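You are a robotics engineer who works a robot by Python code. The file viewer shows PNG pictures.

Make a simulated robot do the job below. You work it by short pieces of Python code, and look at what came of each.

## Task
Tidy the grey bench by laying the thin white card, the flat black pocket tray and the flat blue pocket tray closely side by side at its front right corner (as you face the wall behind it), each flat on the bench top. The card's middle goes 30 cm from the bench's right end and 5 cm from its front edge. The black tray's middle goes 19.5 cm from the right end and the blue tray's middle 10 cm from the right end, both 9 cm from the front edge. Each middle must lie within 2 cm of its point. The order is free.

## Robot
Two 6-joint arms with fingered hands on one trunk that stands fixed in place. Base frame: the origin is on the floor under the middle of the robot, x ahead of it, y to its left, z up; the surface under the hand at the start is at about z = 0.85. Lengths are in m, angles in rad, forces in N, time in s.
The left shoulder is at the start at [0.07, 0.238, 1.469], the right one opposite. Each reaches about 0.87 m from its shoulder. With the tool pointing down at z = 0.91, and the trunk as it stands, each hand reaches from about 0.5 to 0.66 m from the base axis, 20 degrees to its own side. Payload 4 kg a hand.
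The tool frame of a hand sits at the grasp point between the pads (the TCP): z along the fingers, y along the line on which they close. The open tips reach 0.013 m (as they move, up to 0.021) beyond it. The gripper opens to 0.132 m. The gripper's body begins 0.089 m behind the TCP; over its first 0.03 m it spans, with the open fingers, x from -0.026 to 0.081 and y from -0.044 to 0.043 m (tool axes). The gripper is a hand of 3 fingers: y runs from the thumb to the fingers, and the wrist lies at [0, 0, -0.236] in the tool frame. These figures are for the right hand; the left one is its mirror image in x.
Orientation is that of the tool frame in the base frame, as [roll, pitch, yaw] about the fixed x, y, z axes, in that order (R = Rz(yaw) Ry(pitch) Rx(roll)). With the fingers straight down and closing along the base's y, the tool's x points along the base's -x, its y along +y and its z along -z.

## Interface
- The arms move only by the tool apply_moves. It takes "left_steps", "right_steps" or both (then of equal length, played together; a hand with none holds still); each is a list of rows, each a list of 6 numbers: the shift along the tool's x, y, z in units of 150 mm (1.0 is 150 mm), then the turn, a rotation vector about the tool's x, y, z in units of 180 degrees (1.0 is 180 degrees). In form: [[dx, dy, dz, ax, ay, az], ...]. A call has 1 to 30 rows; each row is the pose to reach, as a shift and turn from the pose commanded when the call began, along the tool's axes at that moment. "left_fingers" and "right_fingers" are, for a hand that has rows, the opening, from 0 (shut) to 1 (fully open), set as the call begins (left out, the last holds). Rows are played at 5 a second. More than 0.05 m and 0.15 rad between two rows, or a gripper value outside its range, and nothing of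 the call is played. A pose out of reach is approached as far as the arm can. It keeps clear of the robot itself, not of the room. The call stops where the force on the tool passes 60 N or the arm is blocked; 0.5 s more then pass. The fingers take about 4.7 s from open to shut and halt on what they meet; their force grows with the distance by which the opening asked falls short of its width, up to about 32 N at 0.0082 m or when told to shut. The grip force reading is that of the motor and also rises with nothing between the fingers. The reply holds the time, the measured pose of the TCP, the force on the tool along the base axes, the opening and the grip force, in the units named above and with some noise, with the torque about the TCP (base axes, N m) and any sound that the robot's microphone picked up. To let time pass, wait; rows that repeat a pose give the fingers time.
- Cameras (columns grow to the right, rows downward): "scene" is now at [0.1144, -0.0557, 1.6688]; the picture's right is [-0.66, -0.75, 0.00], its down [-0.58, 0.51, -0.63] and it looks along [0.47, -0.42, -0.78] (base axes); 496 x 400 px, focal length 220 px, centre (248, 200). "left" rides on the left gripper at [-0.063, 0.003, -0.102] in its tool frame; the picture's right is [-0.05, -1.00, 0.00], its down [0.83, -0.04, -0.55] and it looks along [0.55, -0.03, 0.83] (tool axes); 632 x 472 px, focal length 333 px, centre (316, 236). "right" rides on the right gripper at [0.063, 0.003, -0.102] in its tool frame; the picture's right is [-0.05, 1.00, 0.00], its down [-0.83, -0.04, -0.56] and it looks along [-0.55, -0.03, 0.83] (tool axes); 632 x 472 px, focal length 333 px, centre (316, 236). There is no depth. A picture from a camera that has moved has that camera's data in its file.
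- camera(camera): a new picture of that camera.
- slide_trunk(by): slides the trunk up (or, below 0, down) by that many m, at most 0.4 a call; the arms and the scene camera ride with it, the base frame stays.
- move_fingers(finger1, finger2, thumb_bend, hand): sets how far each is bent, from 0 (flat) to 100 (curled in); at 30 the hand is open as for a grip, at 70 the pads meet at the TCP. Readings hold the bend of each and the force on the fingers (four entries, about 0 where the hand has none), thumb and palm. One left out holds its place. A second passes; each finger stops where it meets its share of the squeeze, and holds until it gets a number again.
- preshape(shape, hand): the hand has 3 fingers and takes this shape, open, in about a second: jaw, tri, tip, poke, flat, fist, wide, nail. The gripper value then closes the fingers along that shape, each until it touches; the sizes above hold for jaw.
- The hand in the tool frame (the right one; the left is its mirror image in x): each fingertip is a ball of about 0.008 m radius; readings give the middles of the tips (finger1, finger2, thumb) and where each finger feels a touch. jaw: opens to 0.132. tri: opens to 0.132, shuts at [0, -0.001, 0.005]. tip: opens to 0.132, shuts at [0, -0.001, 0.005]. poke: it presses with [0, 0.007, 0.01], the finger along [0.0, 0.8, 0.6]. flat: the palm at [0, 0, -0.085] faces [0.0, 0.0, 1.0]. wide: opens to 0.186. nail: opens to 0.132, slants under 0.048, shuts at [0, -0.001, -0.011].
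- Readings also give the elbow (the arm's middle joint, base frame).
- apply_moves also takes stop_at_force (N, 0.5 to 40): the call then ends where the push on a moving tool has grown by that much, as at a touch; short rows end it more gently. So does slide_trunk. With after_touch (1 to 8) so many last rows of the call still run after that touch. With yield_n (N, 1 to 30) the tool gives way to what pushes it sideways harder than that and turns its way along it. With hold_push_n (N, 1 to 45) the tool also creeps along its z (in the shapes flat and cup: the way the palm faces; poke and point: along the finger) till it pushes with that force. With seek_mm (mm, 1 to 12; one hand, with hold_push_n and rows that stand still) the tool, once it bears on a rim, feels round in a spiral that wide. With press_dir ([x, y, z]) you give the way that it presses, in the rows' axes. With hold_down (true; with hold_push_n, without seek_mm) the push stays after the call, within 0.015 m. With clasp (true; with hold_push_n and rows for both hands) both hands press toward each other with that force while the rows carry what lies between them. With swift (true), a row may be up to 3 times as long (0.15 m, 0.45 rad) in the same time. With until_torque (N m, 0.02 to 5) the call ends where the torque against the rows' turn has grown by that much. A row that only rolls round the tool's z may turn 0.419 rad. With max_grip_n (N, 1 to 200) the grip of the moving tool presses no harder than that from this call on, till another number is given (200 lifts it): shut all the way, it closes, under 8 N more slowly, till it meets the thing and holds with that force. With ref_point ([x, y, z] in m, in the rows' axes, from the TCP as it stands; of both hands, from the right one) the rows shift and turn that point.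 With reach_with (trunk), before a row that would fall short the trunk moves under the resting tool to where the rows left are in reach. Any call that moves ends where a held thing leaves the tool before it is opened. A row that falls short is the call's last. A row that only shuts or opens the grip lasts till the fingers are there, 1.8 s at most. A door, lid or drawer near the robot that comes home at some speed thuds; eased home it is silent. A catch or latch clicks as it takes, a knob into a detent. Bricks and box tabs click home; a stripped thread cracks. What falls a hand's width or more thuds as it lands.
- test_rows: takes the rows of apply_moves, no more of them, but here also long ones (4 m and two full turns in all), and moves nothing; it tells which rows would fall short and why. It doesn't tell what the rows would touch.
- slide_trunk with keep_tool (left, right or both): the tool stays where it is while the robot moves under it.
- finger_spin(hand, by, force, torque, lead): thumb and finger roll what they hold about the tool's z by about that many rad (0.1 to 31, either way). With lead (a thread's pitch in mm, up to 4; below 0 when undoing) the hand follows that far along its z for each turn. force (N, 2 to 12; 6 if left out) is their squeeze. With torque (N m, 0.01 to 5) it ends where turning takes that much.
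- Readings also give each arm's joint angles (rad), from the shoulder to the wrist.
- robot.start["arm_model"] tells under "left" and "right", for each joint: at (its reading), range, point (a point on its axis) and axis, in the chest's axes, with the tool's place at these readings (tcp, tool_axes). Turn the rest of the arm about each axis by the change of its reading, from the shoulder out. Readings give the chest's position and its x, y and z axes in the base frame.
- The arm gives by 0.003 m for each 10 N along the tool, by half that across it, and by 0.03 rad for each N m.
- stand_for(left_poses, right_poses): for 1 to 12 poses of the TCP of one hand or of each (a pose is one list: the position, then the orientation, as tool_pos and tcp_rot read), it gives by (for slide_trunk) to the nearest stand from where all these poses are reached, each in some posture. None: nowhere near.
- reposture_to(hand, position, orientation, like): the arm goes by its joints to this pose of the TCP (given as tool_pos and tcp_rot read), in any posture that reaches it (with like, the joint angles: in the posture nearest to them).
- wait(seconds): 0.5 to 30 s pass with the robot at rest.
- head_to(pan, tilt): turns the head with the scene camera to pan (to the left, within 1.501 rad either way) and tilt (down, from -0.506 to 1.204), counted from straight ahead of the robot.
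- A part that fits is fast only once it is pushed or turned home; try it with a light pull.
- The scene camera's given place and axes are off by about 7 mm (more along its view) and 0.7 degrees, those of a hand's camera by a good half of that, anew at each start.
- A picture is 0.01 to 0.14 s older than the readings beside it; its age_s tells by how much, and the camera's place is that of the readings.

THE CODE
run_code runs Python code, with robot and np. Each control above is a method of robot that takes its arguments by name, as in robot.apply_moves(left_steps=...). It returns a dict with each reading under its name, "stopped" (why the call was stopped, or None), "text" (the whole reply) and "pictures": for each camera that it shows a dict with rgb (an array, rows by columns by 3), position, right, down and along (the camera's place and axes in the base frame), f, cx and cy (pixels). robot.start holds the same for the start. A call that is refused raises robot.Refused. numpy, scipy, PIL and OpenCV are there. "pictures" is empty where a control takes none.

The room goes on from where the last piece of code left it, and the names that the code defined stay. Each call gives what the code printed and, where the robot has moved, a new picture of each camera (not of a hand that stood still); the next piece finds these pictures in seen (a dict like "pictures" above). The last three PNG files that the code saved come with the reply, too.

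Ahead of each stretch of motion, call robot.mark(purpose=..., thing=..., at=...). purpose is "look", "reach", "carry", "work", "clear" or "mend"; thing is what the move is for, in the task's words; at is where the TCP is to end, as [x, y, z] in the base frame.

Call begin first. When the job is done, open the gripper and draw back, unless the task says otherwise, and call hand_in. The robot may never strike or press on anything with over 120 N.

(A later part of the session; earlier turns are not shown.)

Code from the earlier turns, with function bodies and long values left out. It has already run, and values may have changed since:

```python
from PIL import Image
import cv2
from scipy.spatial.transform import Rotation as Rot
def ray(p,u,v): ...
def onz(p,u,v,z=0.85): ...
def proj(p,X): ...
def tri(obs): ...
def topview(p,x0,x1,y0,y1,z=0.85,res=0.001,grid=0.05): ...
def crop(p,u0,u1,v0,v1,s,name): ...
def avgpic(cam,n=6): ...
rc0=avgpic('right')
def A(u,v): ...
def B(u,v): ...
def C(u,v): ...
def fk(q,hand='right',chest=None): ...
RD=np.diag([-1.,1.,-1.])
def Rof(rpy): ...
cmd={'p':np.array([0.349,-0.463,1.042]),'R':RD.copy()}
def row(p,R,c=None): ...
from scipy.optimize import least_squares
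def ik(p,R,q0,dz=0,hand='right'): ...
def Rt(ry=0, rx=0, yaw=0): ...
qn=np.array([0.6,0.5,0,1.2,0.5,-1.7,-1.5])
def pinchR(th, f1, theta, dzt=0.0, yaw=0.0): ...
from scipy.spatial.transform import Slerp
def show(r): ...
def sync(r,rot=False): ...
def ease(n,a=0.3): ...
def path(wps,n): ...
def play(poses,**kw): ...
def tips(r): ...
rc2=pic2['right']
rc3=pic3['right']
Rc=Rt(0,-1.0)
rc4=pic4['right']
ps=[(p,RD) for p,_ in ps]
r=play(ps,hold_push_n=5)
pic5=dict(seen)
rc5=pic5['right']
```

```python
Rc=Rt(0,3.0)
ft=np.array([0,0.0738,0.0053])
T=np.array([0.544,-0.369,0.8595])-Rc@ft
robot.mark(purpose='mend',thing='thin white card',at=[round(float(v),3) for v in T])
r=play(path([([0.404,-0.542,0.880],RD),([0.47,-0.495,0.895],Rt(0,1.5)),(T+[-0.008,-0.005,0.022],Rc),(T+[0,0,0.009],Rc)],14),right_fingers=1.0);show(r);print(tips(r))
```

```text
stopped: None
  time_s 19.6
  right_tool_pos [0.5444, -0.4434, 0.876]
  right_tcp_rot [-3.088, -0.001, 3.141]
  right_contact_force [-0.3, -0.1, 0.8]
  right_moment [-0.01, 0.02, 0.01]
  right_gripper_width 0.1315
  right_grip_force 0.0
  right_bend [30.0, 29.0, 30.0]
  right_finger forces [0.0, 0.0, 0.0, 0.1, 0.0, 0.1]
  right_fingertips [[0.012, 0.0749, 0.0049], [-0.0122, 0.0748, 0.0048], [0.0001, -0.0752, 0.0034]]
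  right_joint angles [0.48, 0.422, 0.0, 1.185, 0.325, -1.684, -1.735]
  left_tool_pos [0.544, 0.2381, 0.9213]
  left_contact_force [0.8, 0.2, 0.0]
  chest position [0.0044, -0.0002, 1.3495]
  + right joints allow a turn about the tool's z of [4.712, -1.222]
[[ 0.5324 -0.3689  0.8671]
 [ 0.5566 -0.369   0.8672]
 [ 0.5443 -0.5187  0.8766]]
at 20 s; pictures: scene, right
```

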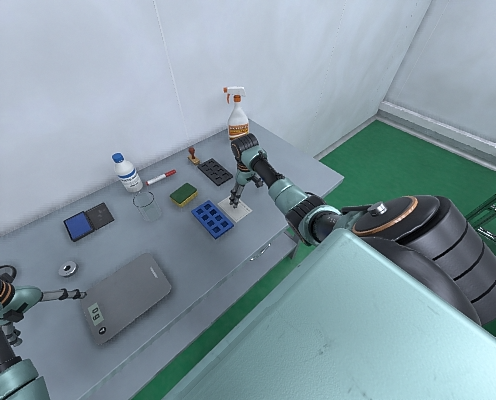

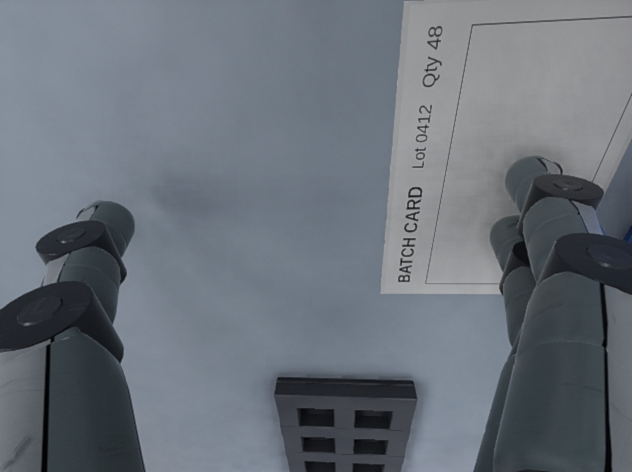

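```python
robot.mark(purpose='reach',thing='thin white card',at=[0.544,-0.443,0.868])
r=play(path([(T+[0,0,-0.006],Rc)],5),stop_at_force=3);show(r);print(tips(r))
pa=robot.camera(camera='right')['pictures']['right']
Image.fromarray(pa['rgb']).save('a.png')
if r['stopped']:
    T1=np.array([0.399,-0.544,0.8595])-Rc@ft
    robot.mark(purpose='carry',thing='thin white card',at=[round(float(v),3) for v in T1])
    r=play(path([(cmd['p']+[-0.019,-0.023,0],Rc)],6),hold_push_n=4);show(r);print(tips(r))
```

```text
stopped: stopped in row 5 (right hand): the force on the tool changed by as much as was asked; the commanded pose now lies on the row's line, as far along as the tool got
  time_s 21.2
  right_tool_pos [0.5441, -0.4415, 0.8664]
  right_tcp_rot [-3.091, 0.002, -3.141]
  right_contact_force [0.7, 0.1, 1.7]
  right_moment [0.09, -0.02, 0.0]
  right_gripper_width 0.1311
  right_grip_force 0.1
  right_bend [30.0, 30.0, 30.0]
  right_finger forces [0.6, 0.5, 0.1, 0.1, 0.0, 0.0]
  right_fingertips [[0.012, 0.0749, 0.0049], [-0.0116, 0.0744, 0.0054], [0.0001, -0.0752, 0.0034]]
  right_joint angles [0.473, 0.419, 0.0, 1.164, 0.325, -1.656, -1.738]
  left_tool_pos [0.5442, 0.2383, 0.9213]
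  left_contact_force [0.7, -0.3, 0.3]
  chest position [0.0044, -0.0, 1.3494]
  + right_touch [[0.0114, 0.0744, 0.0117], [-0.0112, 0.0744, 0.0117], None]
  + right joints allow a turn about the tool's z of [4.712, -1.222]
  + stopped in row 5 (right hand) the force on the tool changed by as much as was asked; the commanded pose now lies on the row's line, as far along as the tool got
[[ 0.5321 -0.367   0.8577]
 [ 0.5557 -0.3675  0.8573]
 [ 0.544  -0.5168  0.8668]]
stopped: None
  time_s 23.0
  right_tool_pos [0.524, -0.4634, 0.8658]
  right_tcp_rot [-3.095, 0.002, -3.14]
  right_contact_force [1.0, 1.3, 2.8]
  right_moment [0.25, -0.05, 0.0]
  right_gripper_width 0.1316
  right_grip_force 0.0
  right_bend [30.0, 30.0, 30.0]
  right_finger forces [1.3, 1.6, 0.0, 0.0, 0.0, 0.0]
  right_fingertips [[0.012, 0.0749, 0.0049], [-0.0116, 0.0744, 0.0054], [0.0001, -0.0752, 0.0034]]
  right_joint angles [0.414, 0.487, 0.0, 1.21, 0.401, -1.651, -1.74]
  left_tool_pos [0.5439, 0.2384, 0.9213]
  left_contact_force [0.9, 0.5, 0.3]
  chest position [0.0039, 0.0003, 1.3495]
  + right_touch [[0.0119, 0.0738, 0.0122], [-0.0119, 0.074, 0.0119], None]
  + right joints allow a turn about the tool's z of [4.712, -1.222]
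[[ 0.5119 -0.3888  0.8574]
 [ 0.5355 -0.3893  0.857 ]
 [ 0.524  -0.5387  0.8659]]
at 23 s; pictures: scene, right, a.png
```

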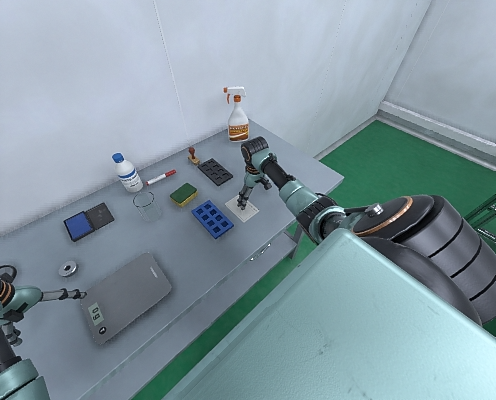

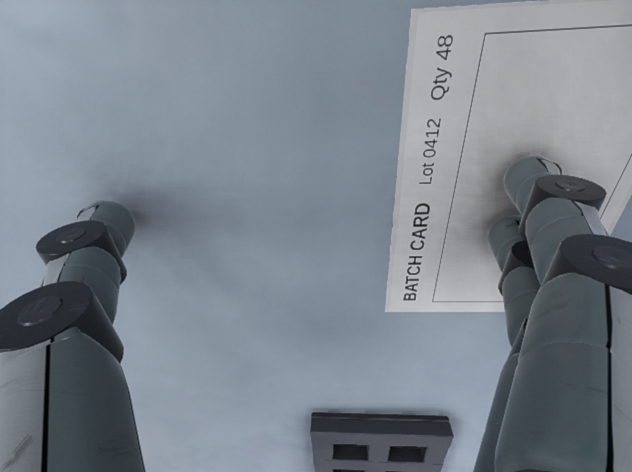

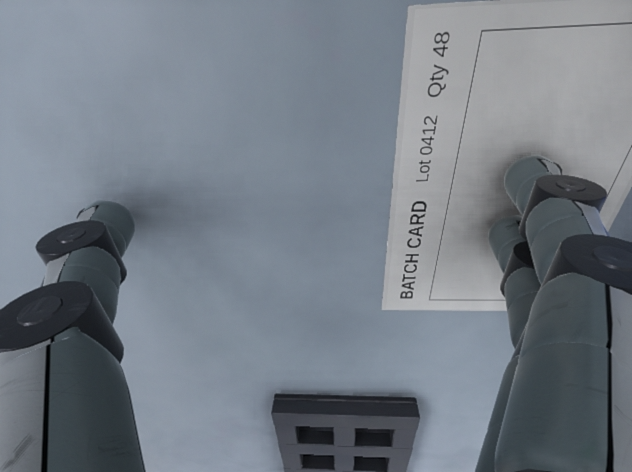

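```python
p=seen['right'];cc=np.array([onz(p,411,9),onz(p,385.5,312)]);mid=cc.mean(0)+[0,0.0425,0];print(cc,mid)
d=np.array([0.398-mid[0]-0.001,-0.546-mid[1]-0.001,0])
robot.mark(purpose='carry',thing='thin white card',at=[round(float(v),3) for v in cmd['p']+d])
ps=path([(cmd['p']+d,Rc)],20)
t=robot.test_rows(right_steps=[row(*a) for a in ps])['text'];print(t)
if t.startswith('every'):
    r=play(ps,hold_push_n=4);show(r);print(tips(r))
```

```text
[[ 0.4643 -0.4322  0.85  ]
 [ 0.5885 -0.432   0.85  ]] [ 0.5264 -0.3896  0.85  ]
every row is in reach
right fingertips at the last pose, as now bent (base frame): [[0.383, -0.549, 0.855], [0.407, -0.549, 0.855], [0.395, -0.698, 0.864]]
stopped: None
  time_s 27.3
  right_tool_pos [0.3949, -0.6222, 0.8649]
  right_tcp_rot [-3.099, -0.001, 3.141]
  right_contact_force [-0.2, 1.3, 3.3]
  right_moment [0.28, -0.03, -0.08]
  right_gripper_width 0.1316
  right_grip_force 0.0
  right_bend [30.0, 30.0, 30.0]
  right_finger forces [1.8, 1.5, 0.0, 0.0, 0.0, 0.1]
  right_fingertips [[0.012, 0.0749, 0.0049], [-0.0116, 0.0744, 0.0054], [0.0001, -0.0752, 0.0034]]
  right_joint angles [0.016, 0.979, 0.0, 1.244, 0.956, -1.393, -1.836]
  left_tool_pos [0.5438, 0.2379, 0.9215]
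  left_contact_force [-0.1, 0.5, 0.2]
  chest position [0.0028, -0.0015, 1.3493]
  + right_touch [[0.012, 0.0741, 0.0114], [-0.0119, 0.0736, 0.0129], None]
  + right joints allow a turn about the tool's z of [4.712, -1.047]
[[ 0.3829 -0.5476  0.8568]
 [ 0.4065 -0.5481  0.8563]
 [ 0.3948 -0.6975  0.8647]]
at 27 s; pictures: scene, right
```

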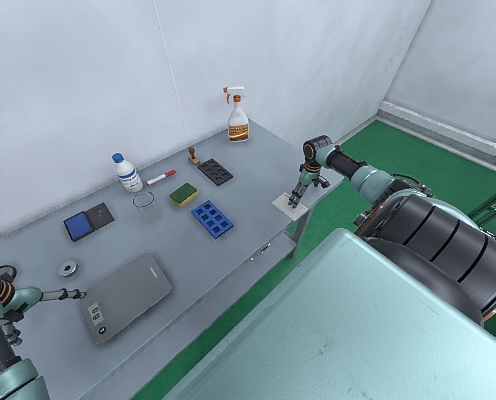

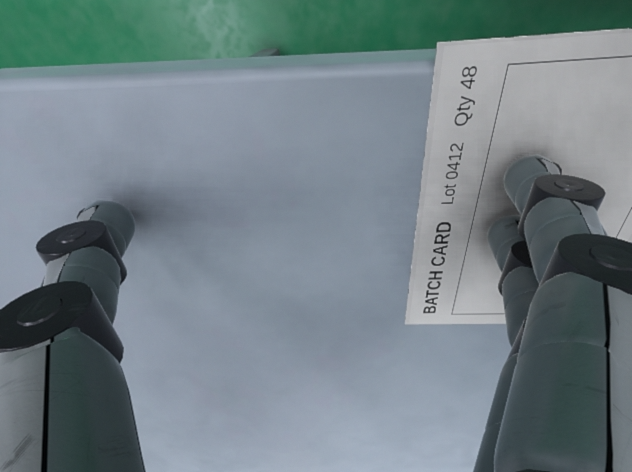

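```python
pic6=dict(seen);p=seen['right'];cc=np.array([onz(p,437,42),onz(p,405,324)]);mid=cc.mean(0)+[0,0.0425,0];print(cc,mid,onz(p,631,28))
print('front',onz(p,430,62),onz(p,0,84))
Image.fromarray(topview(seen['scene'],0.3,0.9,-0.9,-0.1,res=0.0007)).save('b.png')
th=[0,-0.051,0.0035];f1=[0.012,0.050,0.0053]
for ang in (22,25,28):
  Rb=pinchR(th,f1,ang,0.0005);gm=(np.array(th)+f1)/2
  print(ang,'f2-f1',Rb@[-0.024,0,0])
  for nm,P in [('blue',[0.548,-0.268,0.859]),('blue mid',[0.555,-0.64,0.859]),('m2',[0.51,-0.69,0.859]),('m3',[0.46,-0.725,0.859]),('blue t',[0.427,-0.747,0.859])]:
    q,e,pts=ik(np.array(P)-Rb@gm,Rb,qn,-0.12);print(' ',nm,np.round(q,2),round(e,4),round(np.linalg.norm(pts[5]-pts[1]),3))
```

```text
[[ 0.342  -0.5836  0.85  ]
 [ 0.4664 -0.5814  0.85  ]] [ 0.4042 -0.54    0.85  ] [ 0.3411 -0.5287  0.85  ]
front [ 0.3473 -0.585   0.85  ] [ 0.3472 -0.7278  0.85  ]
22 f2-f1 [ 0.0221 -0.0028  0.0089]
  blue [ 0.16  0.1   0.    1.65  0.12 -1.42 -1.45] 0.0 0.476
  blue mid [ 0.63  0.73  0.    0.53  0.85 -1.07 -2.18] 0.0 0.629
  m2 [ 0.67  0.82  0.    0.36  0.96 -1.04 -2.38] 0.0 0.636
  m3 [ 0.57  0.9   0.    0.36  1.11 -1.05 -2.48] 0.0 0.636
  blue t [ 0.64  0.94  0.    0.19  1.15 -1.04 -2.63] 0.0 0.639
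25 f2-f1 [ 0.0216 -0.0028  0.01  ]
  blue [ 0.12  0.11  0.    1.68  0.12 -1.37 -1.45] 0.0 0.469
  blue mid [ 0.55  0.75  0.    0.62  0.93 -1.03 -2.17] 0.0 0.624
  m2 [ 0.56  0.84  0.    0.48  1.07 -1.02 -2.35] 0.0 0.632
  m3 [ 0.46  0.92  0.    0.46  1.23 -1.02 -2.46] 0.0 0.633
  blue t [ 0.45  0.96  0.    0.38  1.31 -1.03 -2.57] 0.0 0.636
28 f2-f1 [ 0.0211 -0.0028  0.0112]
  blue [ 0.08  0.11  0.    1.71  0.12 -1.3  -1.44] 0.0 0.463
  blue mid [ 0.48  0.77  0.    0.68  1.01 -0.99 -2.17] 0.0 0.619
  m2 [ 0.47  0.85  0.    0.55  1.17 -0.98 -2.35] 0.0 0.628
  m3 [ 0.38  0.94  0.    0.52  1.34 -0.98 -2.47] 0.0 0.63
  blue t [ 0.36  0.98  0.    0.44  1.44 -0.99 -2.58] 0.0 0.634
at 27 s; pictures: b.png
```

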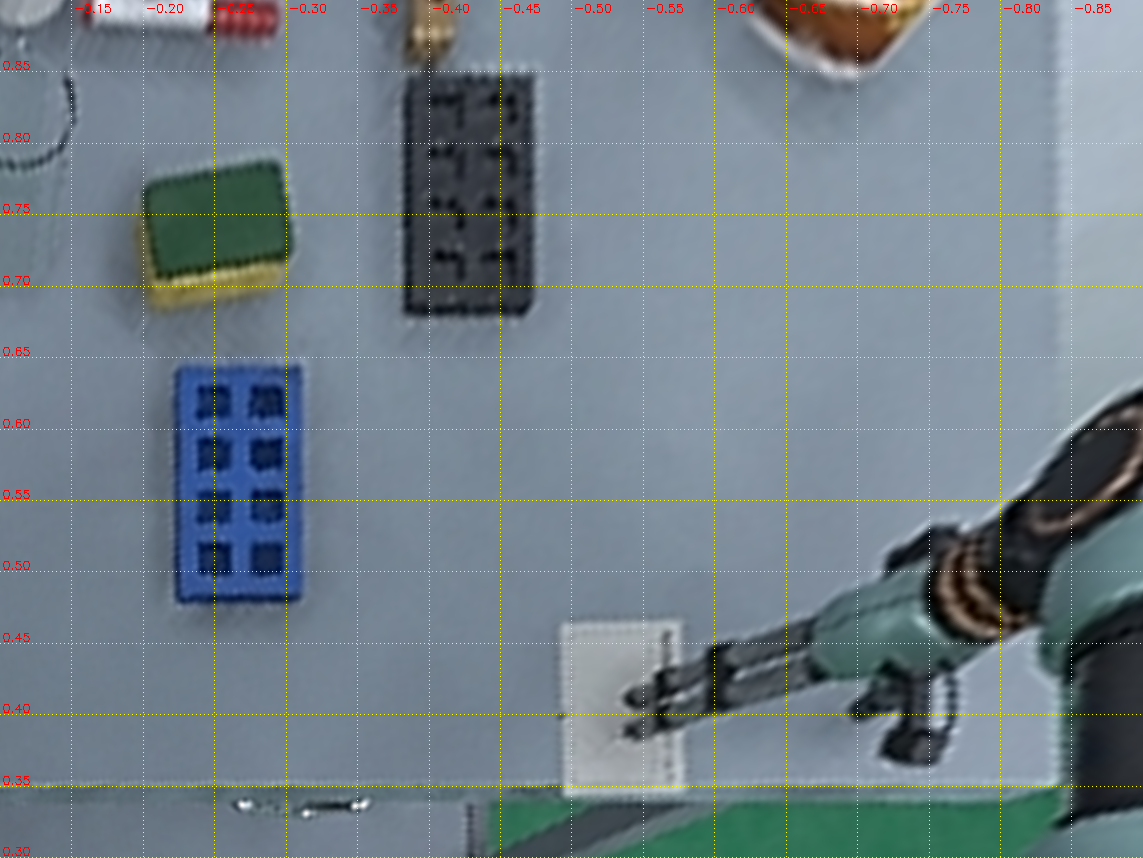

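```python
r=play(path([(cmd['p']+[-0.0045,-0.0055,0],Rc)],3),hold_push_n=4)
th=[0,-0.051,0.0035];f1=[0.012,0.050,0.0053];gm=(np.array(th)+f1)/2
Rb=pinchR(th,f1,27,0.0015)
G=np.array([0.527,-0.268,0.8593]);Tb=G-Rb@gm
robot.mark(purpose='reach',thing='flat blue pocket tray',at=[round(float(v),3) for v in Tb])
c=cmd['p'].copy()
ps=path([(c+[0,0,0.012],Rc),(c+[0.012,0.02,0.04],Rc),([0.49,-0.40,0.915],Slerp([0,1],Rot.from_matrix([Rc,Rb]))(0.7).as_matrix()),(Tb+[-0.004,0,0.03],Rb)],18)
ps=[(c+[0,0,0.002],Rc)]+ps
t=robot.test_rows(right_steps=[row(*a) for a in ps])['text'];print(t)
if t.startswith('every'):
    r=play(ps,right_fingers=0.80);show(r);print(tips(r))
```

```text
every row is in reach
right fingertips at the last pose, as now bent (base frame): [[0.525, -0.192, 0.887], [0.546, -0.195, 0.898], [0.521, -0.342, 0.885]]
stopped: None
  time_s 32.8
  right_tool_pos [0.5259, -0.2675, 0.8944]
  right_tcp_rot [3.082, 0.47, 3.018]
  right_contact_force [-0.9, 0.5, 0.9]
  right_moment [0.03, 0.01, 0.03]
  right_gripper_width 0.1055
  right_grip_force 0.0
  right_bend [38.0, 38.0, 38.0]
  right_finger forces [0.0, 0.0, 0.1, 0.1, 0.0, 0.0]
  right_fingertips [[0.0119, 0.0616, 0.0056], [-0.0128, 0.0616, 0.0052], [-0.0003, -0.0624, 0.0045]]
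  right_joint angles [0.026, 0.119, 0.0, 1.878, 0.112, -1.426, -1.424]
  left_tool_pos [0.5439, 0.2385, 0.9212]
  left_contact_force [0.9, -0.1, 1.2]
  chest position [0.0033, -0.0001, 1.3488]
  + right joints allow a turn about the tool's z of [4.363, -1.571]
[[ 0.5239 -0.2049  0.8873]
 [ 0.5455 -0.2077  0.8988]
 [ 0.5222 -0.3295  0.8872]]
at 33 s; pictures: scene, right
```

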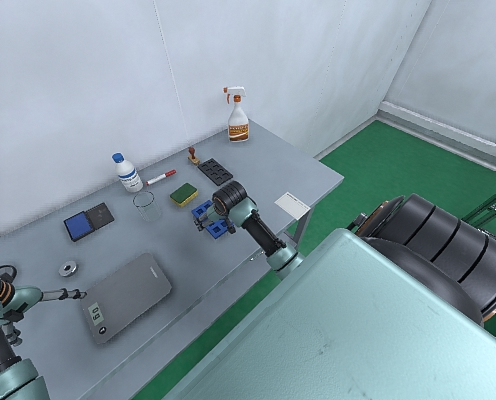

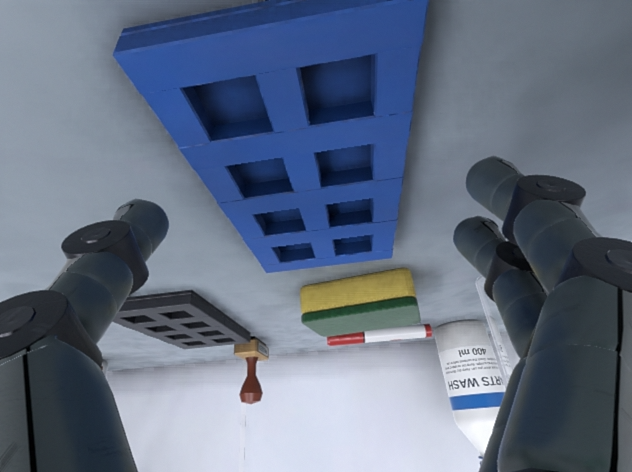

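```python
pic7=dict(seen);p=seen['right']
for h in (0.860,0.861): print([onz(p,*a,h) for a in [(113.5,54),(266,273),(392,257.5),(427,10)]])
print('bottom',onz(p,124,28,0.8495))
Image.fromarray(topview(seen['scene'],0.3,0.9,-0.9,-0.1,res=0.0007)).save('b.png')
Image.fromarray(topview(p,0.45,0.7,-0.4,-0.15,z=0.8605,res=0.0003)).save('c.png')
```

```text
[array([ 0.4749, -0.3168,  0.86  ]), array([ 0.6406, -0.3178,  0.86  ]), array([ 0.6424, -0.2275,  0.86  ]), array([ 0.4795, -0.2268,  0.86  ])]
[array([ 0.4744, -0.3162,  0.861 ]), array([ 0.6384, -0.3172,  0.861 ]), array([ 0.6402, -0.2278,  0.861 ]), array([ 0.479 , -0.2271,  0.861 ])]
bottom [ 0.4736 -0.315   0.8495]
at 33 s; pictures: b.png, c.png
```

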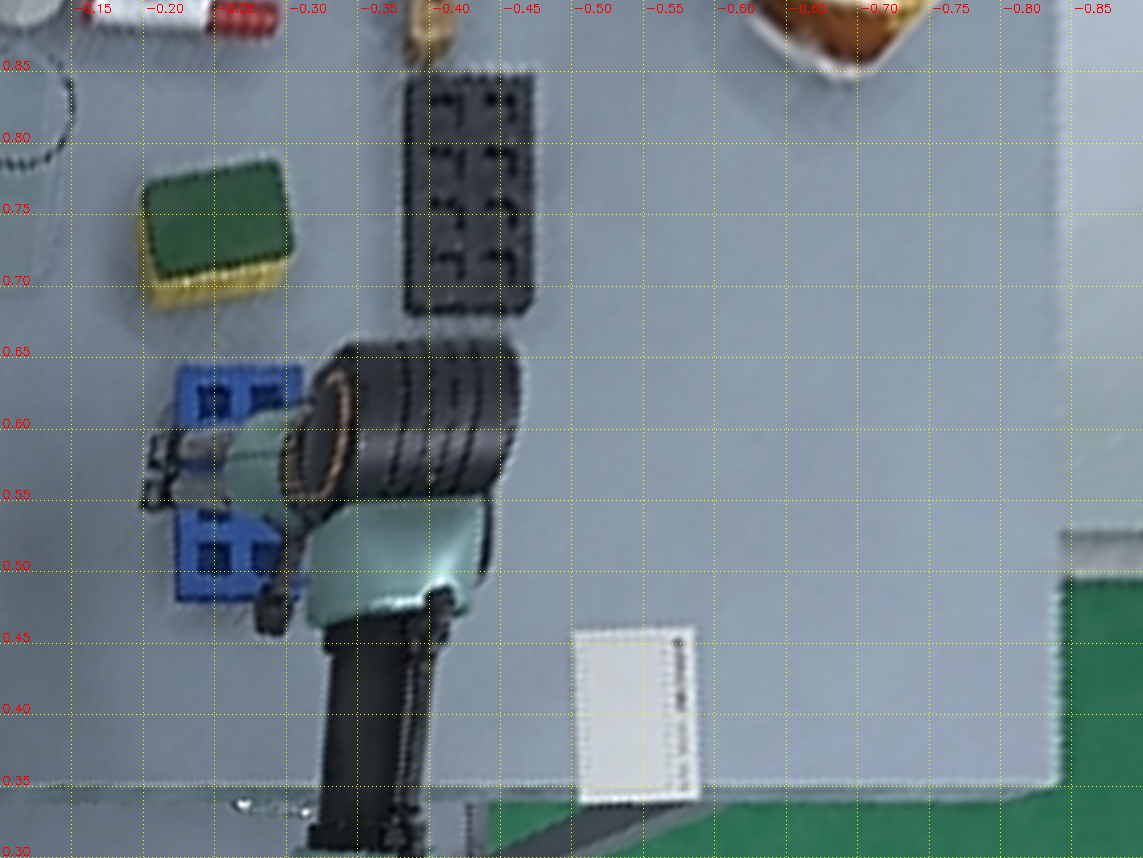

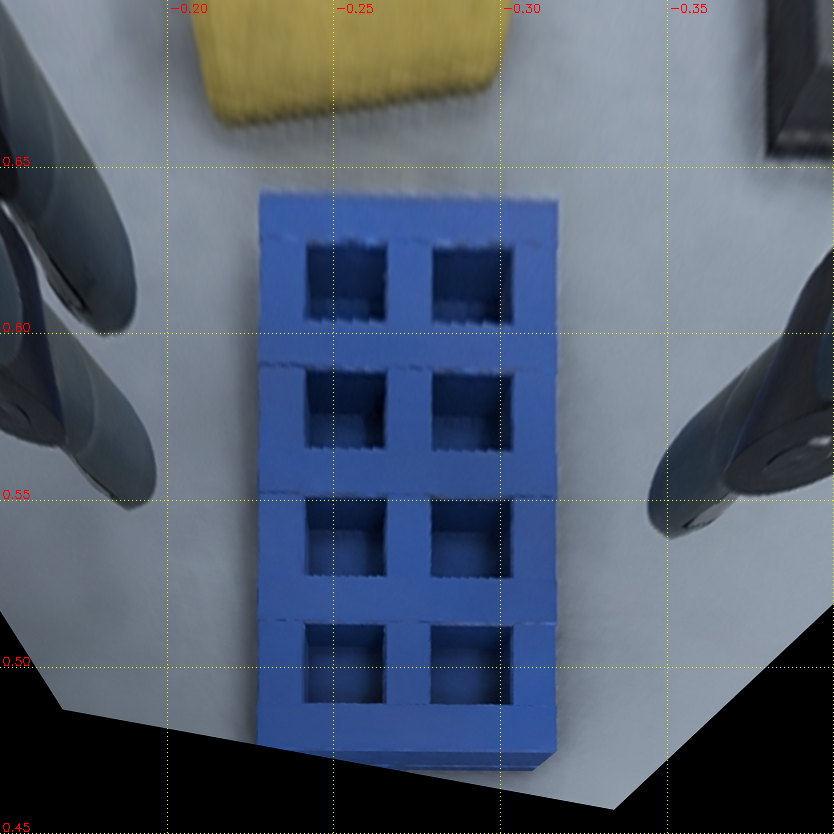

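```python
rc7=pic7['right']
def fixcam(p,x):
    M=np.c_[p['right'],p['down'],p['along']];M2=M@Rot.from_rotvec(x[3:6]).as_matrix()
    q=dict(p);q['position']=p['position']+M@x[:3];q['right'],q['down'],q['along']=M2.T;return q
obs={ # name: list of (pic,u,v,level)
'a1':[(rc2,196,27,0),(rc0,292.5,230,0)],'a2':[(rc2,417,15,0),(rc0,374,227,0)],'a3':[(rc2,246.5,270,0),(rc0,300.5,312,0)],
'b1':[(rc3,429,58,0),(rc4,173,24,0)],'b3':[(rc3,396,327,0),(rc4,239.5,302.5,0)],
'k1':[(rc2,291.5,358.5,0),(rc0,*A(128,126),0),(rc0,*A(129,190),1),(rc3,288,409.5,0),(rc3,286,429,1),(rc4,162,388.5,0),(rc4,156.5,406,1),(pa,274.5,393.5,0),(pa,271,413,1)],
'k2':[(rc2,412,355.5,0),(rc0,*A(688,114),0),(rc0,*A(696,178),1),(rc3,425.5,405,0),(rc3,430.5,424,1),(rc4,299,383.5,0),(pa,415.5,397,0),(pa,420,417,1),(rc7,192,290,0)],
'u1':[(rc0,*B(302,90),0),(rc0,*B(335,138),1),(rc7,113.5,54,1),(rc7,124,28,0)],
'u2':[(rc0,*B(98,920),0),(rc0,*B(120,976),1),(rc7,266,273,1),(rc4,433.5,351,1),(rc4,427.5,334,0)],
}
names=list(obs)
X0=np.array([onz(obs[n][0][0],*obs[n][0][1:3])[:2] for n in names])
Rtool5=Rof([3.141,-0.001,-3.138]);tp5=np.array([0.3992,-0.5455,0.864])
def res(x):
    o=[x[:3]/0.004,x[3:6]/0.007,[(x[6]-0.8498)/0.001,(x[7]-0.011)/0.002]]
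    for i,n in enumerate(names):
        for p,u,v,l in obs[n]:
            o.append((proj(fixcam(p,x),np.r_[x[8+2*i:10+2*i],x[6]+l*x[7]])-[u,v])/1.2)
    for t,uv in [([0.0116,0.03,0.0053],(398.7,184.5)),([0.0005,-0.0302,0.0044],(231.5,215.3))]:
        o.append((proj(fixcam(rc5,x),tp5+Rtool5@t)-uv)/4)
    return np.concatenate(o)
s=least_squares(res,np.r_[np.zeros(6),0.8498,0.011,X0.ravel()],loss='soft_l1',x_scale=0.001)
CAL=s.x[:6];print(s.x[:8]);print(dict(zip(names,s.x[8:].reshape(-1,2))));print(np.round(s.fun,1))
ZB=s.x[6];ZT=ZB+s.x[7]
p=fixcam(rc7,CAL);print([onz(p,*a,ZT) for a in [(113.5,54),(266,273),(392,257.5),(427,10)]])
p=fixcam(rc0,CAL);print('right edge',onz(p,0,270+312/14,ZB),'front',onz(p,0,80+290/8,ZB),onz(p,160,80+230/8,ZB),onz(fixcam(rc5,CAL),316,51,ZB))
```

```text
[ 0.0001 -0.0015  0.0033 -0.0011 -0.0034 -0.0065  0.8505  0.0119]
{'a1': array([ 0.471 , -0.4927]), 'a2': array([ 0.4713, -0.409 ]), 'a3': array([ 0.5908, -0.4932]), 'b1': array([ 0.4832, -0.4135]), 'b3': array([ 0.6029, -0.4136]), 'k1': array([ 0.674, -0.475]), 'k2': array([ 0.6743, -0.3899]), 'u1': array([ 0.4744, -0.3142]), 'u2': array([ 0.6324, -0.3147])}
[ 0.  -0.4  0.8 -0.2 -0.5 -0.9  0.7  0.5 -0.2  0.1  0.6 -0.2 -0.2  0.
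  0.5 -0.  -0.2  0.1  0.5 -0.3  0.7  0.1 -0.7  0.2 -0.  -0.2  0.   0.2
 -0.8  0.5 -0.4  0.1 -0.4  0.5 -0.3 -0.9  0.4 -0.7  0.3 -0.2 -1.3  0.7
  0.7  0.1  0.9  0.  -1.6  0.5 -0.2 -0.   0.3  0.3 -0.7 -1.5 -0.1 -1.
 -1.5 -0.5  1.4  0.6  1.1  0.8  0.7  0.  -0.3 -0.2  0.   0.1  0.6 -0.7
 -0.5  0.6 -0.2  0.2 -0.   0.6  1.1  0.  -0.  -0.  -0.5 -1.   0.4 -0.1
 -0.1  1.3]
[array([ 0.4746, -0.3146,  0.8624]), array([ 0.632 , -0.3155,  0.8624]), array([ 0.6323, -0.2299,  0.8624]), array([ 0.4786, -0.2292,  0.8624])]
right edge [ 0.543  -0.8475  0.8505] front [ 0.346  -0.7313  0.8505] [ 0.3463 -0.5938  0.8505] [ 0.347  -0.5425  0.8505]
at 33 s; pictures: none, as the robot has not moved
```

```python
G=np.array([0.524,-0.272,0.8595])
tp=tips(r);cur=(tp[0]+tp[2])/2
d=G-cur;print(d)
r=play(path([(cmd['p']+d,Rb)],7),right_fingers=0.75,stop_at_force=4);show(r);print(tips(r))
```

```text
[ 0.001  -0.0048 -0.0278]
stopped: None
  time_s 34.6
  right_tool_pos [0.527, -0.2732, 0.8676]
  right_tcp_rot [3.085, 0.472, 3.018]
  right_contact_force [1.1, 0.2, 1.0]
  right_moment [-0.11, -0.02, 0.03]
  right_gripper_width 0.0979
  right_grip_force 0.1
  right_bend [40.0, 40.0, 41.0]
  right_finger forces [0.1, 0.0, 0.0, 0.0, 1.9, 0.0]
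  right_fingertips [[0.012, 0.058, 0.0053], [-0.0126, 0.0573, 0.005], [-0.0001, -0.0588, 0.0043]]
  right_joint angles [0.012, 0.126, 0.0, 1.803, 0.117, -1.337, -1.431]
  left_tool_pos [0.5443, 0.2378, 0.9206]
  left_contact_force [0.1, -0.6, -0.5]
  chest position [0.003, 0.0002, 1.3488]
  + right_touch [None, None, [0.0051, -0.0653, 0.0124]]
  + right joints allow a turn about the tool's z of [4.363, -1.571]
[[ 0.5245 -0.2142  0.8604]
 [ 0.546  -0.2176  0.8718]
 [ 0.5233 -0.3317  0.8609]]
at 35 s; pictures: scene, right
```

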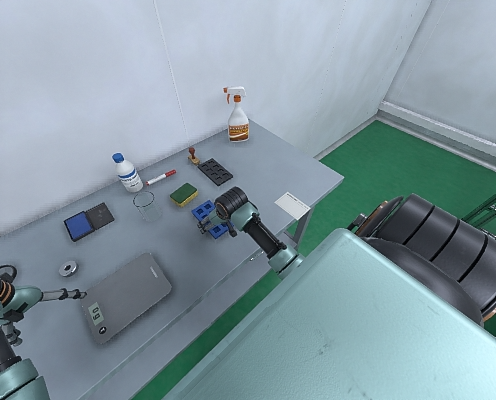

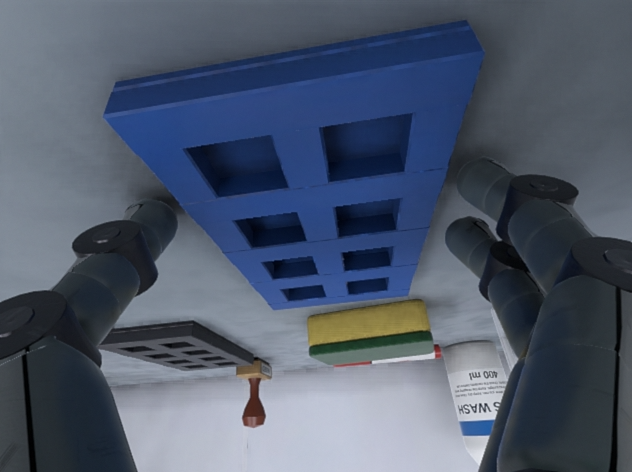

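```python
q=cmd['p']+[0,0.0005,0.0005]
r=play([(q,Rb)]*2,right_fingers=0.60,max_grip_n=8);show(r);print(tips(r))
```

```text
stopped: None
  time_s 36.4
  right_tool_pos [0.5268, -0.2731, 0.8676]
  right_tcp_rot [3.078, 0.471, 3.015]
  right_contact_force [-0.7, 0.1, 2.2]
  right_moment [0.05, -0.08, 0.01]
  right_gripper_width 0.0773
  right_grip_force 1.9
  right_bend [45.0, 48.0, 47.0]
  right_finger forces [3.6, 2.5, 0.0, 0.1, 4.0, 0.1]
  right_fingertips [[0.0124, 0.0487, 0.0044], [-0.0116, 0.0442, 0.0048], [0.0, -0.0489, 0.004]]
  right_joint angles [0.012, 0.129, 0.0, 1.803, 0.124, -1.337, -1.429]
  left_tool_pos [0.5443, 0.2377, 0.9206]
  left_contact_force [0.6, 0.5, -0.4]
  chest position [0.0029, 0.0001, 1.3488]
  + right_touch [[0.0107, 0.0446, 0.0062], [-0.0096, 0.0443, 0.0121], [0.0013, -0.0426, 0.0038]]
  + right joints allow a turn about the tool's z of [4.363, -1.571]
[[ 0.5226 -0.2233  0.8608]
 [ 0.5436 -0.2305  0.8711]
 [ 0.5239 -0.3217  0.8613]]
at 36 s; pictures: scene, right
```

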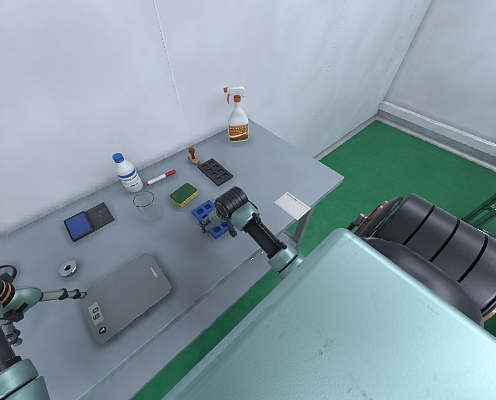

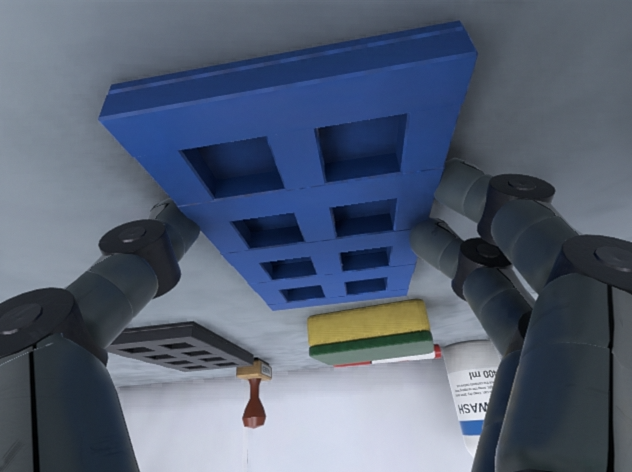

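```python
p=fixcam(seen['right'],CAL);cc=np.array([onz(p,*a,ZT) for a in [(98.5,117),(477,53),(271,310),(407,296)]]);print(cc,cc.mean(0))
mid=cc.mean(0);off=cmd['p']-mid;off[2]=0
z=cmd['p'][2]+0.0005
W=[np.array([x,y,z])+off for x,y in [(0.565,-0.40),(0.563,-0.61),(0.52,-0.69),(0.436,-0.748)]]
robot.mark(purpose='carry',thing='flat blue pocket tray',at=[round(float(v),3) for v in W[-1]])
ps=path([(w,Rb) for w in W],30)
q=np.array(r['right_joint angles'])
for P,R in ps[::3]+[ps[-1]]:
    q,e,pts=ik(P,R,q,-0.12);print(P-off,np.round(q,2),round(e,4),round(np.linalg.norm(pts[5]-pts[1]),3))
t=robot.test_rows(right_steps=[row(*a) for a in ps])['text'];print(t)
if t.startswith('every'):
    r=play(ps);show(r);print(tips(r))
```

```text
[[ 0.4723 -0.3133  0.8624]
 [ 0.473  -0.2304  0.8624]
 [ 0.6248 -0.3142  0.8624]
 [ 0.6282 -0.2303  0.8624]] [ 0.5495 -0.272   0.8624]
[ 0.5498 -0.2734  0.8687] [ 0.02  0.13  0.    1.79  0.13 -1.34 -1.43] 0.0 0.444
[ 0.5534 -0.2943  0.8688] [ 0.03  0.2   0.    1.77  0.2  -1.33 -1.42] 0.0 0.449
[ 0.5606 -0.3404  0.8691] [ 0.05  0.35  0.    1.71  0.34 -1.28 -1.41] 0.0 0.463
[ 0.565  -0.4104  0.8692] [ 0.07  0.53  0.    1.6   0.54 -1.19 -1.45] 0.0 0.487
[ 0.5647 -0.4877  0.8692] [ 0.09  0.69  0.    1.43  0.74 -1.09 -1.56] 0.0 0.52
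[ 0.5639 -0.5643  0.8692] [ 0.17  0.78  0.    1.19  0.92 -1.02 -1.77] 0.0 0.56
[ 0.5564 -0.6367  0.8692] [ 0.32  0.83  0.    0.88  1.05 -1.   -2.05] 0.0 0.601
[ 0.5124 -0.6982  0.8692] [ 0.35  0.91  0.    0.67  1.23 -0.99 -2.3 ] 0.0 0.62
[ 0.4695 -0.7315  0.8692] [ 0.29  0.97  0.    0.59  1.38 -0.98 -2.44] 0.0 0.626
[ 0.4416 -0.7457  0.8692] [ 0.21  1.02  0.    0.59  1.49 -0.98 -2.49] 0.0 0.626
[ 0.436  -0.748   0.8692] [ 0.19  1.03  0.    0.59  1.52 -0.97 -2.5 ] 0.0 0.626
every row is in reach
right fingertips at the last pose, as now bent (base frame): [[0.41, -0.697, 0.859], [0.431, -0.705, 0.87], [0.411, -0.796, 0.86]]
stopped: None
  time_s 42.7
  right_tool_pos [0.4127, -0.75, 0.8668]
  right_tcp_rot [3.078, 0.471, 3.015]
  right_contact_force [1.5, 0.1, 1.8]
  right_moment [0.01, -0.04, -0.02]
  right_gripper_width 0.0783
  right_grip_force 0.5
  right_bend [45.0, 48.0, 46.0]
  right_finger forces [1.8, 1.4, 0.0, 0.1, 1.5, 0.0]
  right_fingertips [[0.0124, 0.0487, 0.0044], [-0.0117, 0.0447, 0.0052], [-0.0003, -0.0495, 0.0032]]
  right_joint angles [0.14, 1.04, 0.0, 0.635, 1.552, -0.955, -2.482]
  left_tool_pos [0.5448, 0.2371, 0.9215]
  left_contact_force [-0.8, -0.4, 0.4]
  chest position [0.0025, -0.001, 1.3491]
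  + right_touch [[0.0114, 0.044, 0.0055], [-0.0094, 0.0448, 0.0117], [0.0014, -0.0453, 0.0061]]
  + right joints allow a turn about the tool's z of [5.411, -0.524]
[[ 0.4085 -0.7002  0.86  ]
 [ 0.4298 -0.7069  0.87  ]
 [ 0.4096 -0.7992  0.8613]]
at 43 s; pictures: scene, right
```

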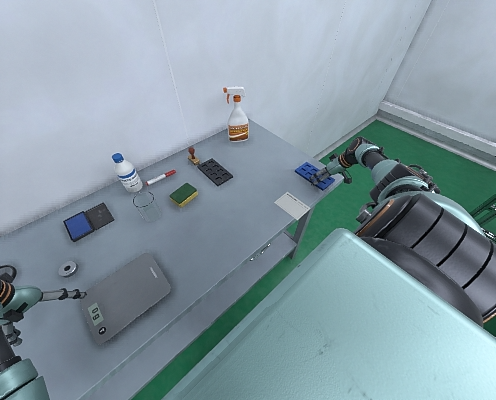

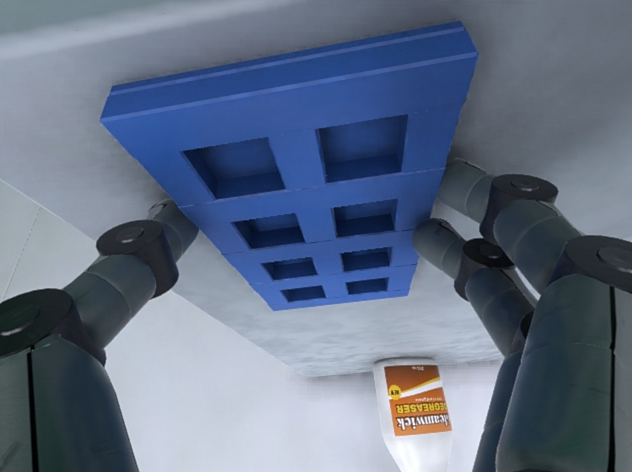

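```python
pic8=dict(seen)
p=fixcam(seen['right'],CAL);cc=np.array([onz(p,*a,ZT) for a in [(99.5,120),(478,54),(272,311),(408,296)]]);print(cc,cc.mean(0))
print('bottom',[onz(p,*a,ZB) for a in [(112,86),(460,21)]])
print('right edge',[onz(p,*a,ZB) for a in [(0,180),(80,234),(220,322),(300,373)]])
print('front',[onz(p,*a,ZB) for a in [(0,42),(0,60),(200,8),(200,22)]])
Image.fromarray(topview(seen['scene'],0.3,0.9,-0.9,-0.1,res=0.0007)).save('b.png')
Image.fromarray(topview(p,0.32,0.6,-0.9,-0.62,z=ZB,res=0.0003)).save('c.png')
# plan for the black tray
thk=[0,-0.033,0.004];f1k=[0.012,0.032,0.005];gk=(np.array(thk)+f1k)/2
for ang in (25,28,32):
    Rk=pinchR(thk,f1k,ang,0.004)
    q,e,pts=ik(np.array([0.70,-0.415,0.862])-Rk@gk,Rk,qn,-0.12);print(ang,np.round(q,2),round(e,4),round(np.linalg.norm(pts[5]-pts[1]),3),Rk@[-0.024,0,0])
for ang in (0,10,15,20,25):
    Rk=pinchR(thk,f1k,ang,0.004)
    q,e,pts=ik(np.array([0.382,-0.635,0.862])-Rk@gk,Rk,qn,-0.12);print(ang,np.round(q,2),round(e,4),round(np.linalg.norm(pts[5]-pts[1]),3),Rk@[-0.024,0,0])
```

```text
[[ 0.3591 -0.7914  0.8624]
 [ 0.3593 -0.7082  0.8624]
 [ 0.5121 -0.7919  0.8624]
 [ 0.5132 -0.7079  0.8624]] [ 0.4359 -0.7498  0.8624]
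bottom [array([ 0.3591, -0.7913,  0.8505]), array([ 0.3591, -0.7086,  0.8505])]
right edge [array([ 0.3827, -0.847 ,  0.8505]), array([ 0.4182, -0.8483,  0.8505]), array([ 0.5622, -0.8471,  0.8505]), array([ 0.8952, -0.8459,  0.8505])]
front [array([ 0.3453, -0.8068,  0.8505]), array([ 0.3486, -0.8104,  0.8505]), array([ 0.3465, -0.7629,  0.8505]), array([ 0.349 , -0.7641,  0.8505])]
25 [ 0.76  0.29  0.    0.67  0.28 -1.02 -1.66] 0.0 0.62 [ 0.0214 -0.0037  0.0102]
28 [ 0.7   0.3   0.    0.76  0.31 -1.   -1.65] 0.0 0.613 [ 0.0209 -0.0037  0.0113]
32 [ 0.62  0.31  0.    0.85  0.34 -0.95 -1.65] 0.0 0.604 [ 0.02   -0.0036  0.0127]
0 [ 0.02  0.99  0.    1.2   0.97 -1.38 -1.7 ] 0.0 0.559 [ 0.0236 -0.0044  0.0002]
10 [-0.25  1.15  0.    1.33  1.21 -1.05 -1.63] 0.0 0.538 [ 0.0233 -0.0041  0.0043]
15 [-0.4   1.23  0.    1.38  1.33 -0.85 -1.61] 0.0 0.529 [ 0.0228 -0.004   0.0063]
20 [-0.55  1.32  0.    1.41  1.46 -0.64 -1.61] 0.0 0.523 [ 0.0222 -0.0039  0.0083]
25 [-0.72  1.42  0.    1.43  1.64 -0.4  -1.67] 0.0 0.519 [ 0.0214 -0.0037  0.0102]
at 43 s; pictures: b.png, c.png
```

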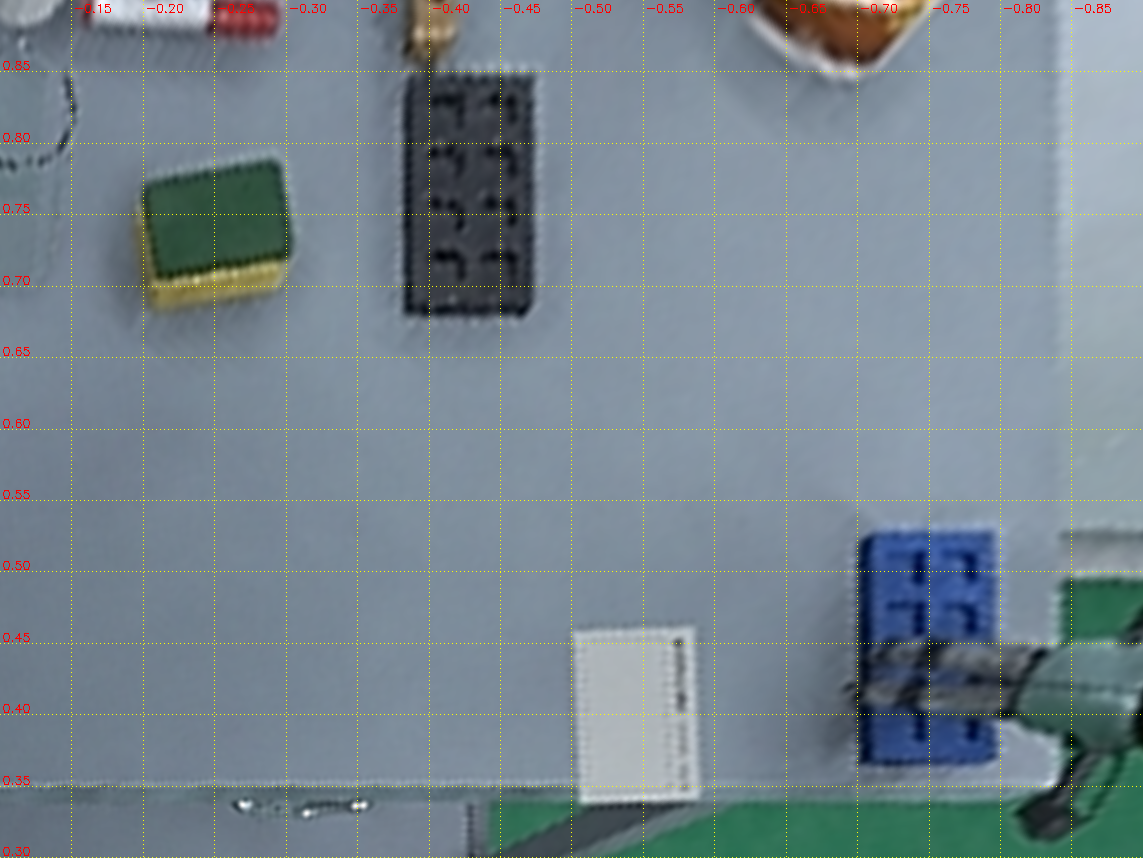

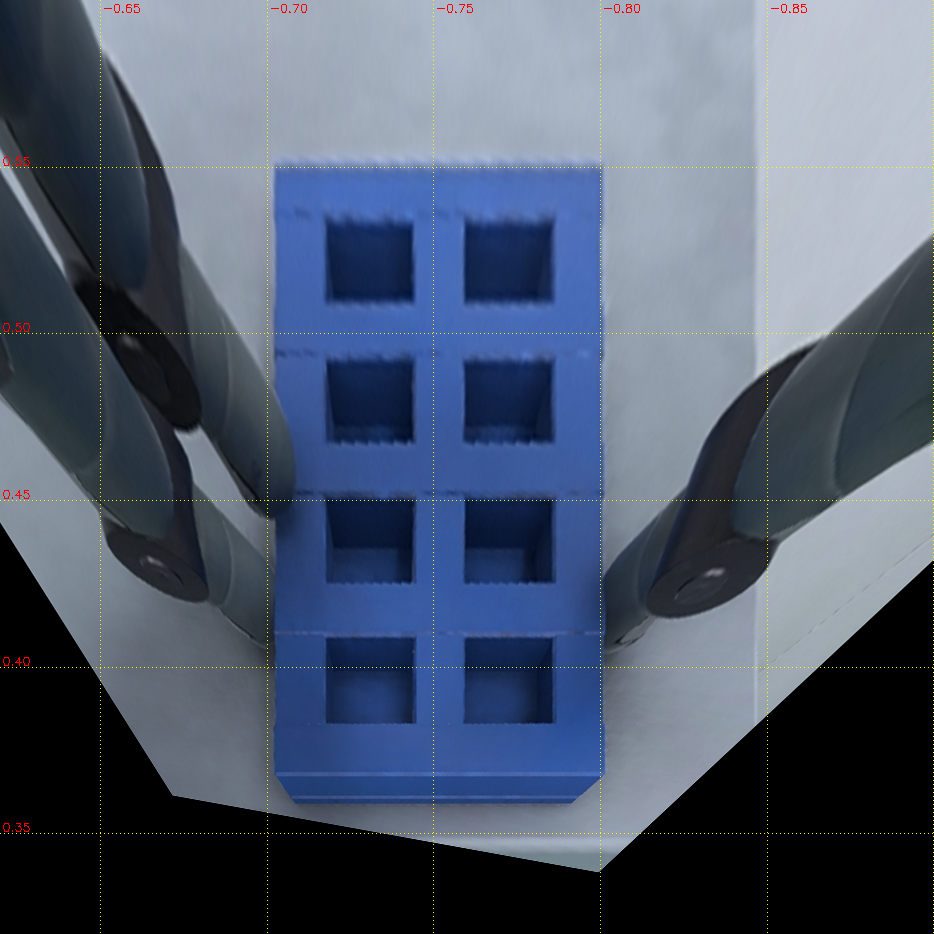

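```python
c=cmd['p'].copy()
robot.mark(purpose='clear',thing='flat blue pocket tray',at=[round(float(v),3) for v in c+[0.003,0,0.028]])
r=play([(c+[0,0,dz_],Rb) for dz_ in (0.0003,0.0006,0.001,0.003,0.010,0.020)]+[(c+[0.003,0,0.028],Rb)],right_fingers=0.76);print(r['stopped'],r['right_finger forces'],r['right_gripper_width'],r['right_contact_force'])
thk=[0,-0.0315,0.004];f1k=[0.012,0.0305,0.005];gk=(np.array(thk)+f1k)/2
Rk=pinchR(thk,f1k,25,0.003)
Gk=np.array([0.699,-0.4147,0.864]);Tk=Gk-Rk@gk
robot.mark(purpose='reach',thing='flat black pocket tray',at=[round(float(v),3) for v in Tk])
ps=path([([0.55,-0.575,0.912],Slerp([0,1],Rot.from_matrix([Rb,Rk]))(0.5).as_matrix()),(Tk+[0,0,0.02],Rk)],17)
t=robot.test_rows(right_steps=[row(*a) for a in ps]+[row(Tk,Rk)])['text'];print(t)
if t.startswith('every') and not r['stopped'] and max(r['right_finger forces'])<0.5:
    r=play(ps,right_fingers=0.395);show(r);print(tips(r))
```

```text
None [0.0, 0.0, 0.0, 0.0, 0.1, 0.0] 0.0993 [-0.7, -0.6, 0.8]
every row is in reach
right fingertips at the last pose, as now bent (base frame): [[0.704, -0.355, 0.861], [0.725, -0.359, 0.871], [0.694, -0.473, 0.861]]
stopped: None
  time_s 50.5
  right_tool_pos [0.7017, -0.4132, 0.8873]
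  right_tcp_rot [3.091, 0.435, 2.956]
  right_contact_force [0.0, 0.0, 0.0]
  right_moment [-0.01, 0.01, 0.0]
  right_gripper_width 0.0523
  right_grip_force 0.1
  right_bend [54.0, 55.0, 54.0]
  right_finger forces [0.0, 0.0, 0.0, 0.0, 0.0, 0.0]
  right_fingertips [[0.0117, 0.0344, 0.006], [-0.0118, 0.0336, 0.0045], [0.0008, -0.0348, 0.0043]]
  right_joint angles [0.709, 0.309, 0.0, 0.827, 0.3, -1.124, -1.618]
  left_tool_pos [0.5439, 0.2377, 0.9217]
  left_contact_force [-0.3, 0.2, -0.4]
  chest position [0.0047, -0.0013, 1.3481]
  + right joints allow a turn about the tool's z of [4.538, -1.396]
[[ 0.6994 -0.3775  0.8785]
 [ 0.7196 -0.3822  0.8897]
 [ 0.6971 -0.4475  0.8815]]
at 51 s; pictures: scene, right
```

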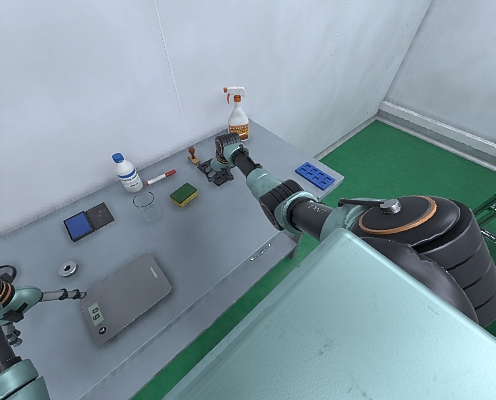

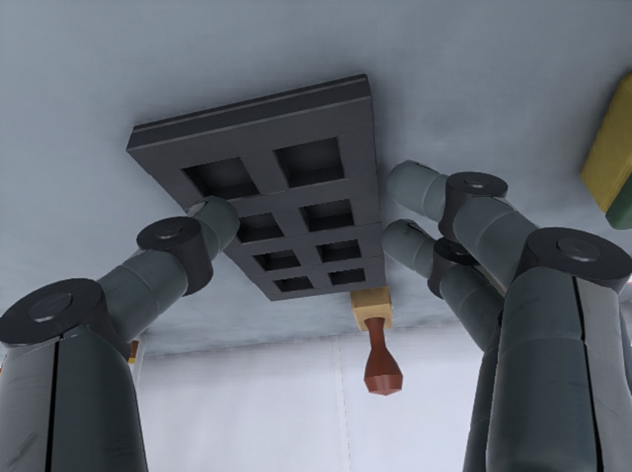

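```python
pic9=dict(seen)
p=fixcam(seen['right'],CAL);cc=np.array([onz(p,*a,ZT) for a in [(125.5,151),(372,95),(270,301),(386,287)]]);print(cc,cc.mean(0))
pk=np.array([onz(p,*a,ZT) for a in [(179,169),(241,156.5),(260,194),(206,202)]]);print(pk,pk.mean(0))
im=topview(p,0.65,0.86,-0.52,-0.34,z=ZT,res=0.00025,grid=0.02)
for t_ in tips(r):
    cv2.circle(im,(int((-0.34-t_[1])/0.00025),int((0.86-t_[0])/0.00025)),32,(0,255,0),1)
Image.fromarray(im).save('c.png')
im=cv2.resize(p['rgb'],None,fx=2,fy=2,interpolation=cv2.INTER_CUBIC)
for t_ in tips(r):
    uv=proj(p,t_)*2;cv2.circle(im,(int(uv[0]),int(uv[1])),int(2*333*0.008/((t_-p['position'])@p['along'])),(0,255,0),1)
Image.fromarray(im).save('b.png')
```

```text
[[ 0.6737 -0.4725  0.8624]
 [ 0.6735 -0.3884  0.8624]
 [ 0.8266 -0.4734  0.8624]
 [ 0.8306 -0.3898  0.8624]] [ 0.7511 -0.431   0.8624]
[[ 0.6864 -0.4603  0.8624]
 [ 0.6867 -0.4362  0.8624]
 [ 0.7086 -0.4372  0.8624]
 [ 0.7071 -0.4605  0.8624]] [ 0.6972 -0.4486  0.8624]
at 51 s; pictures: c.png, b.png
```

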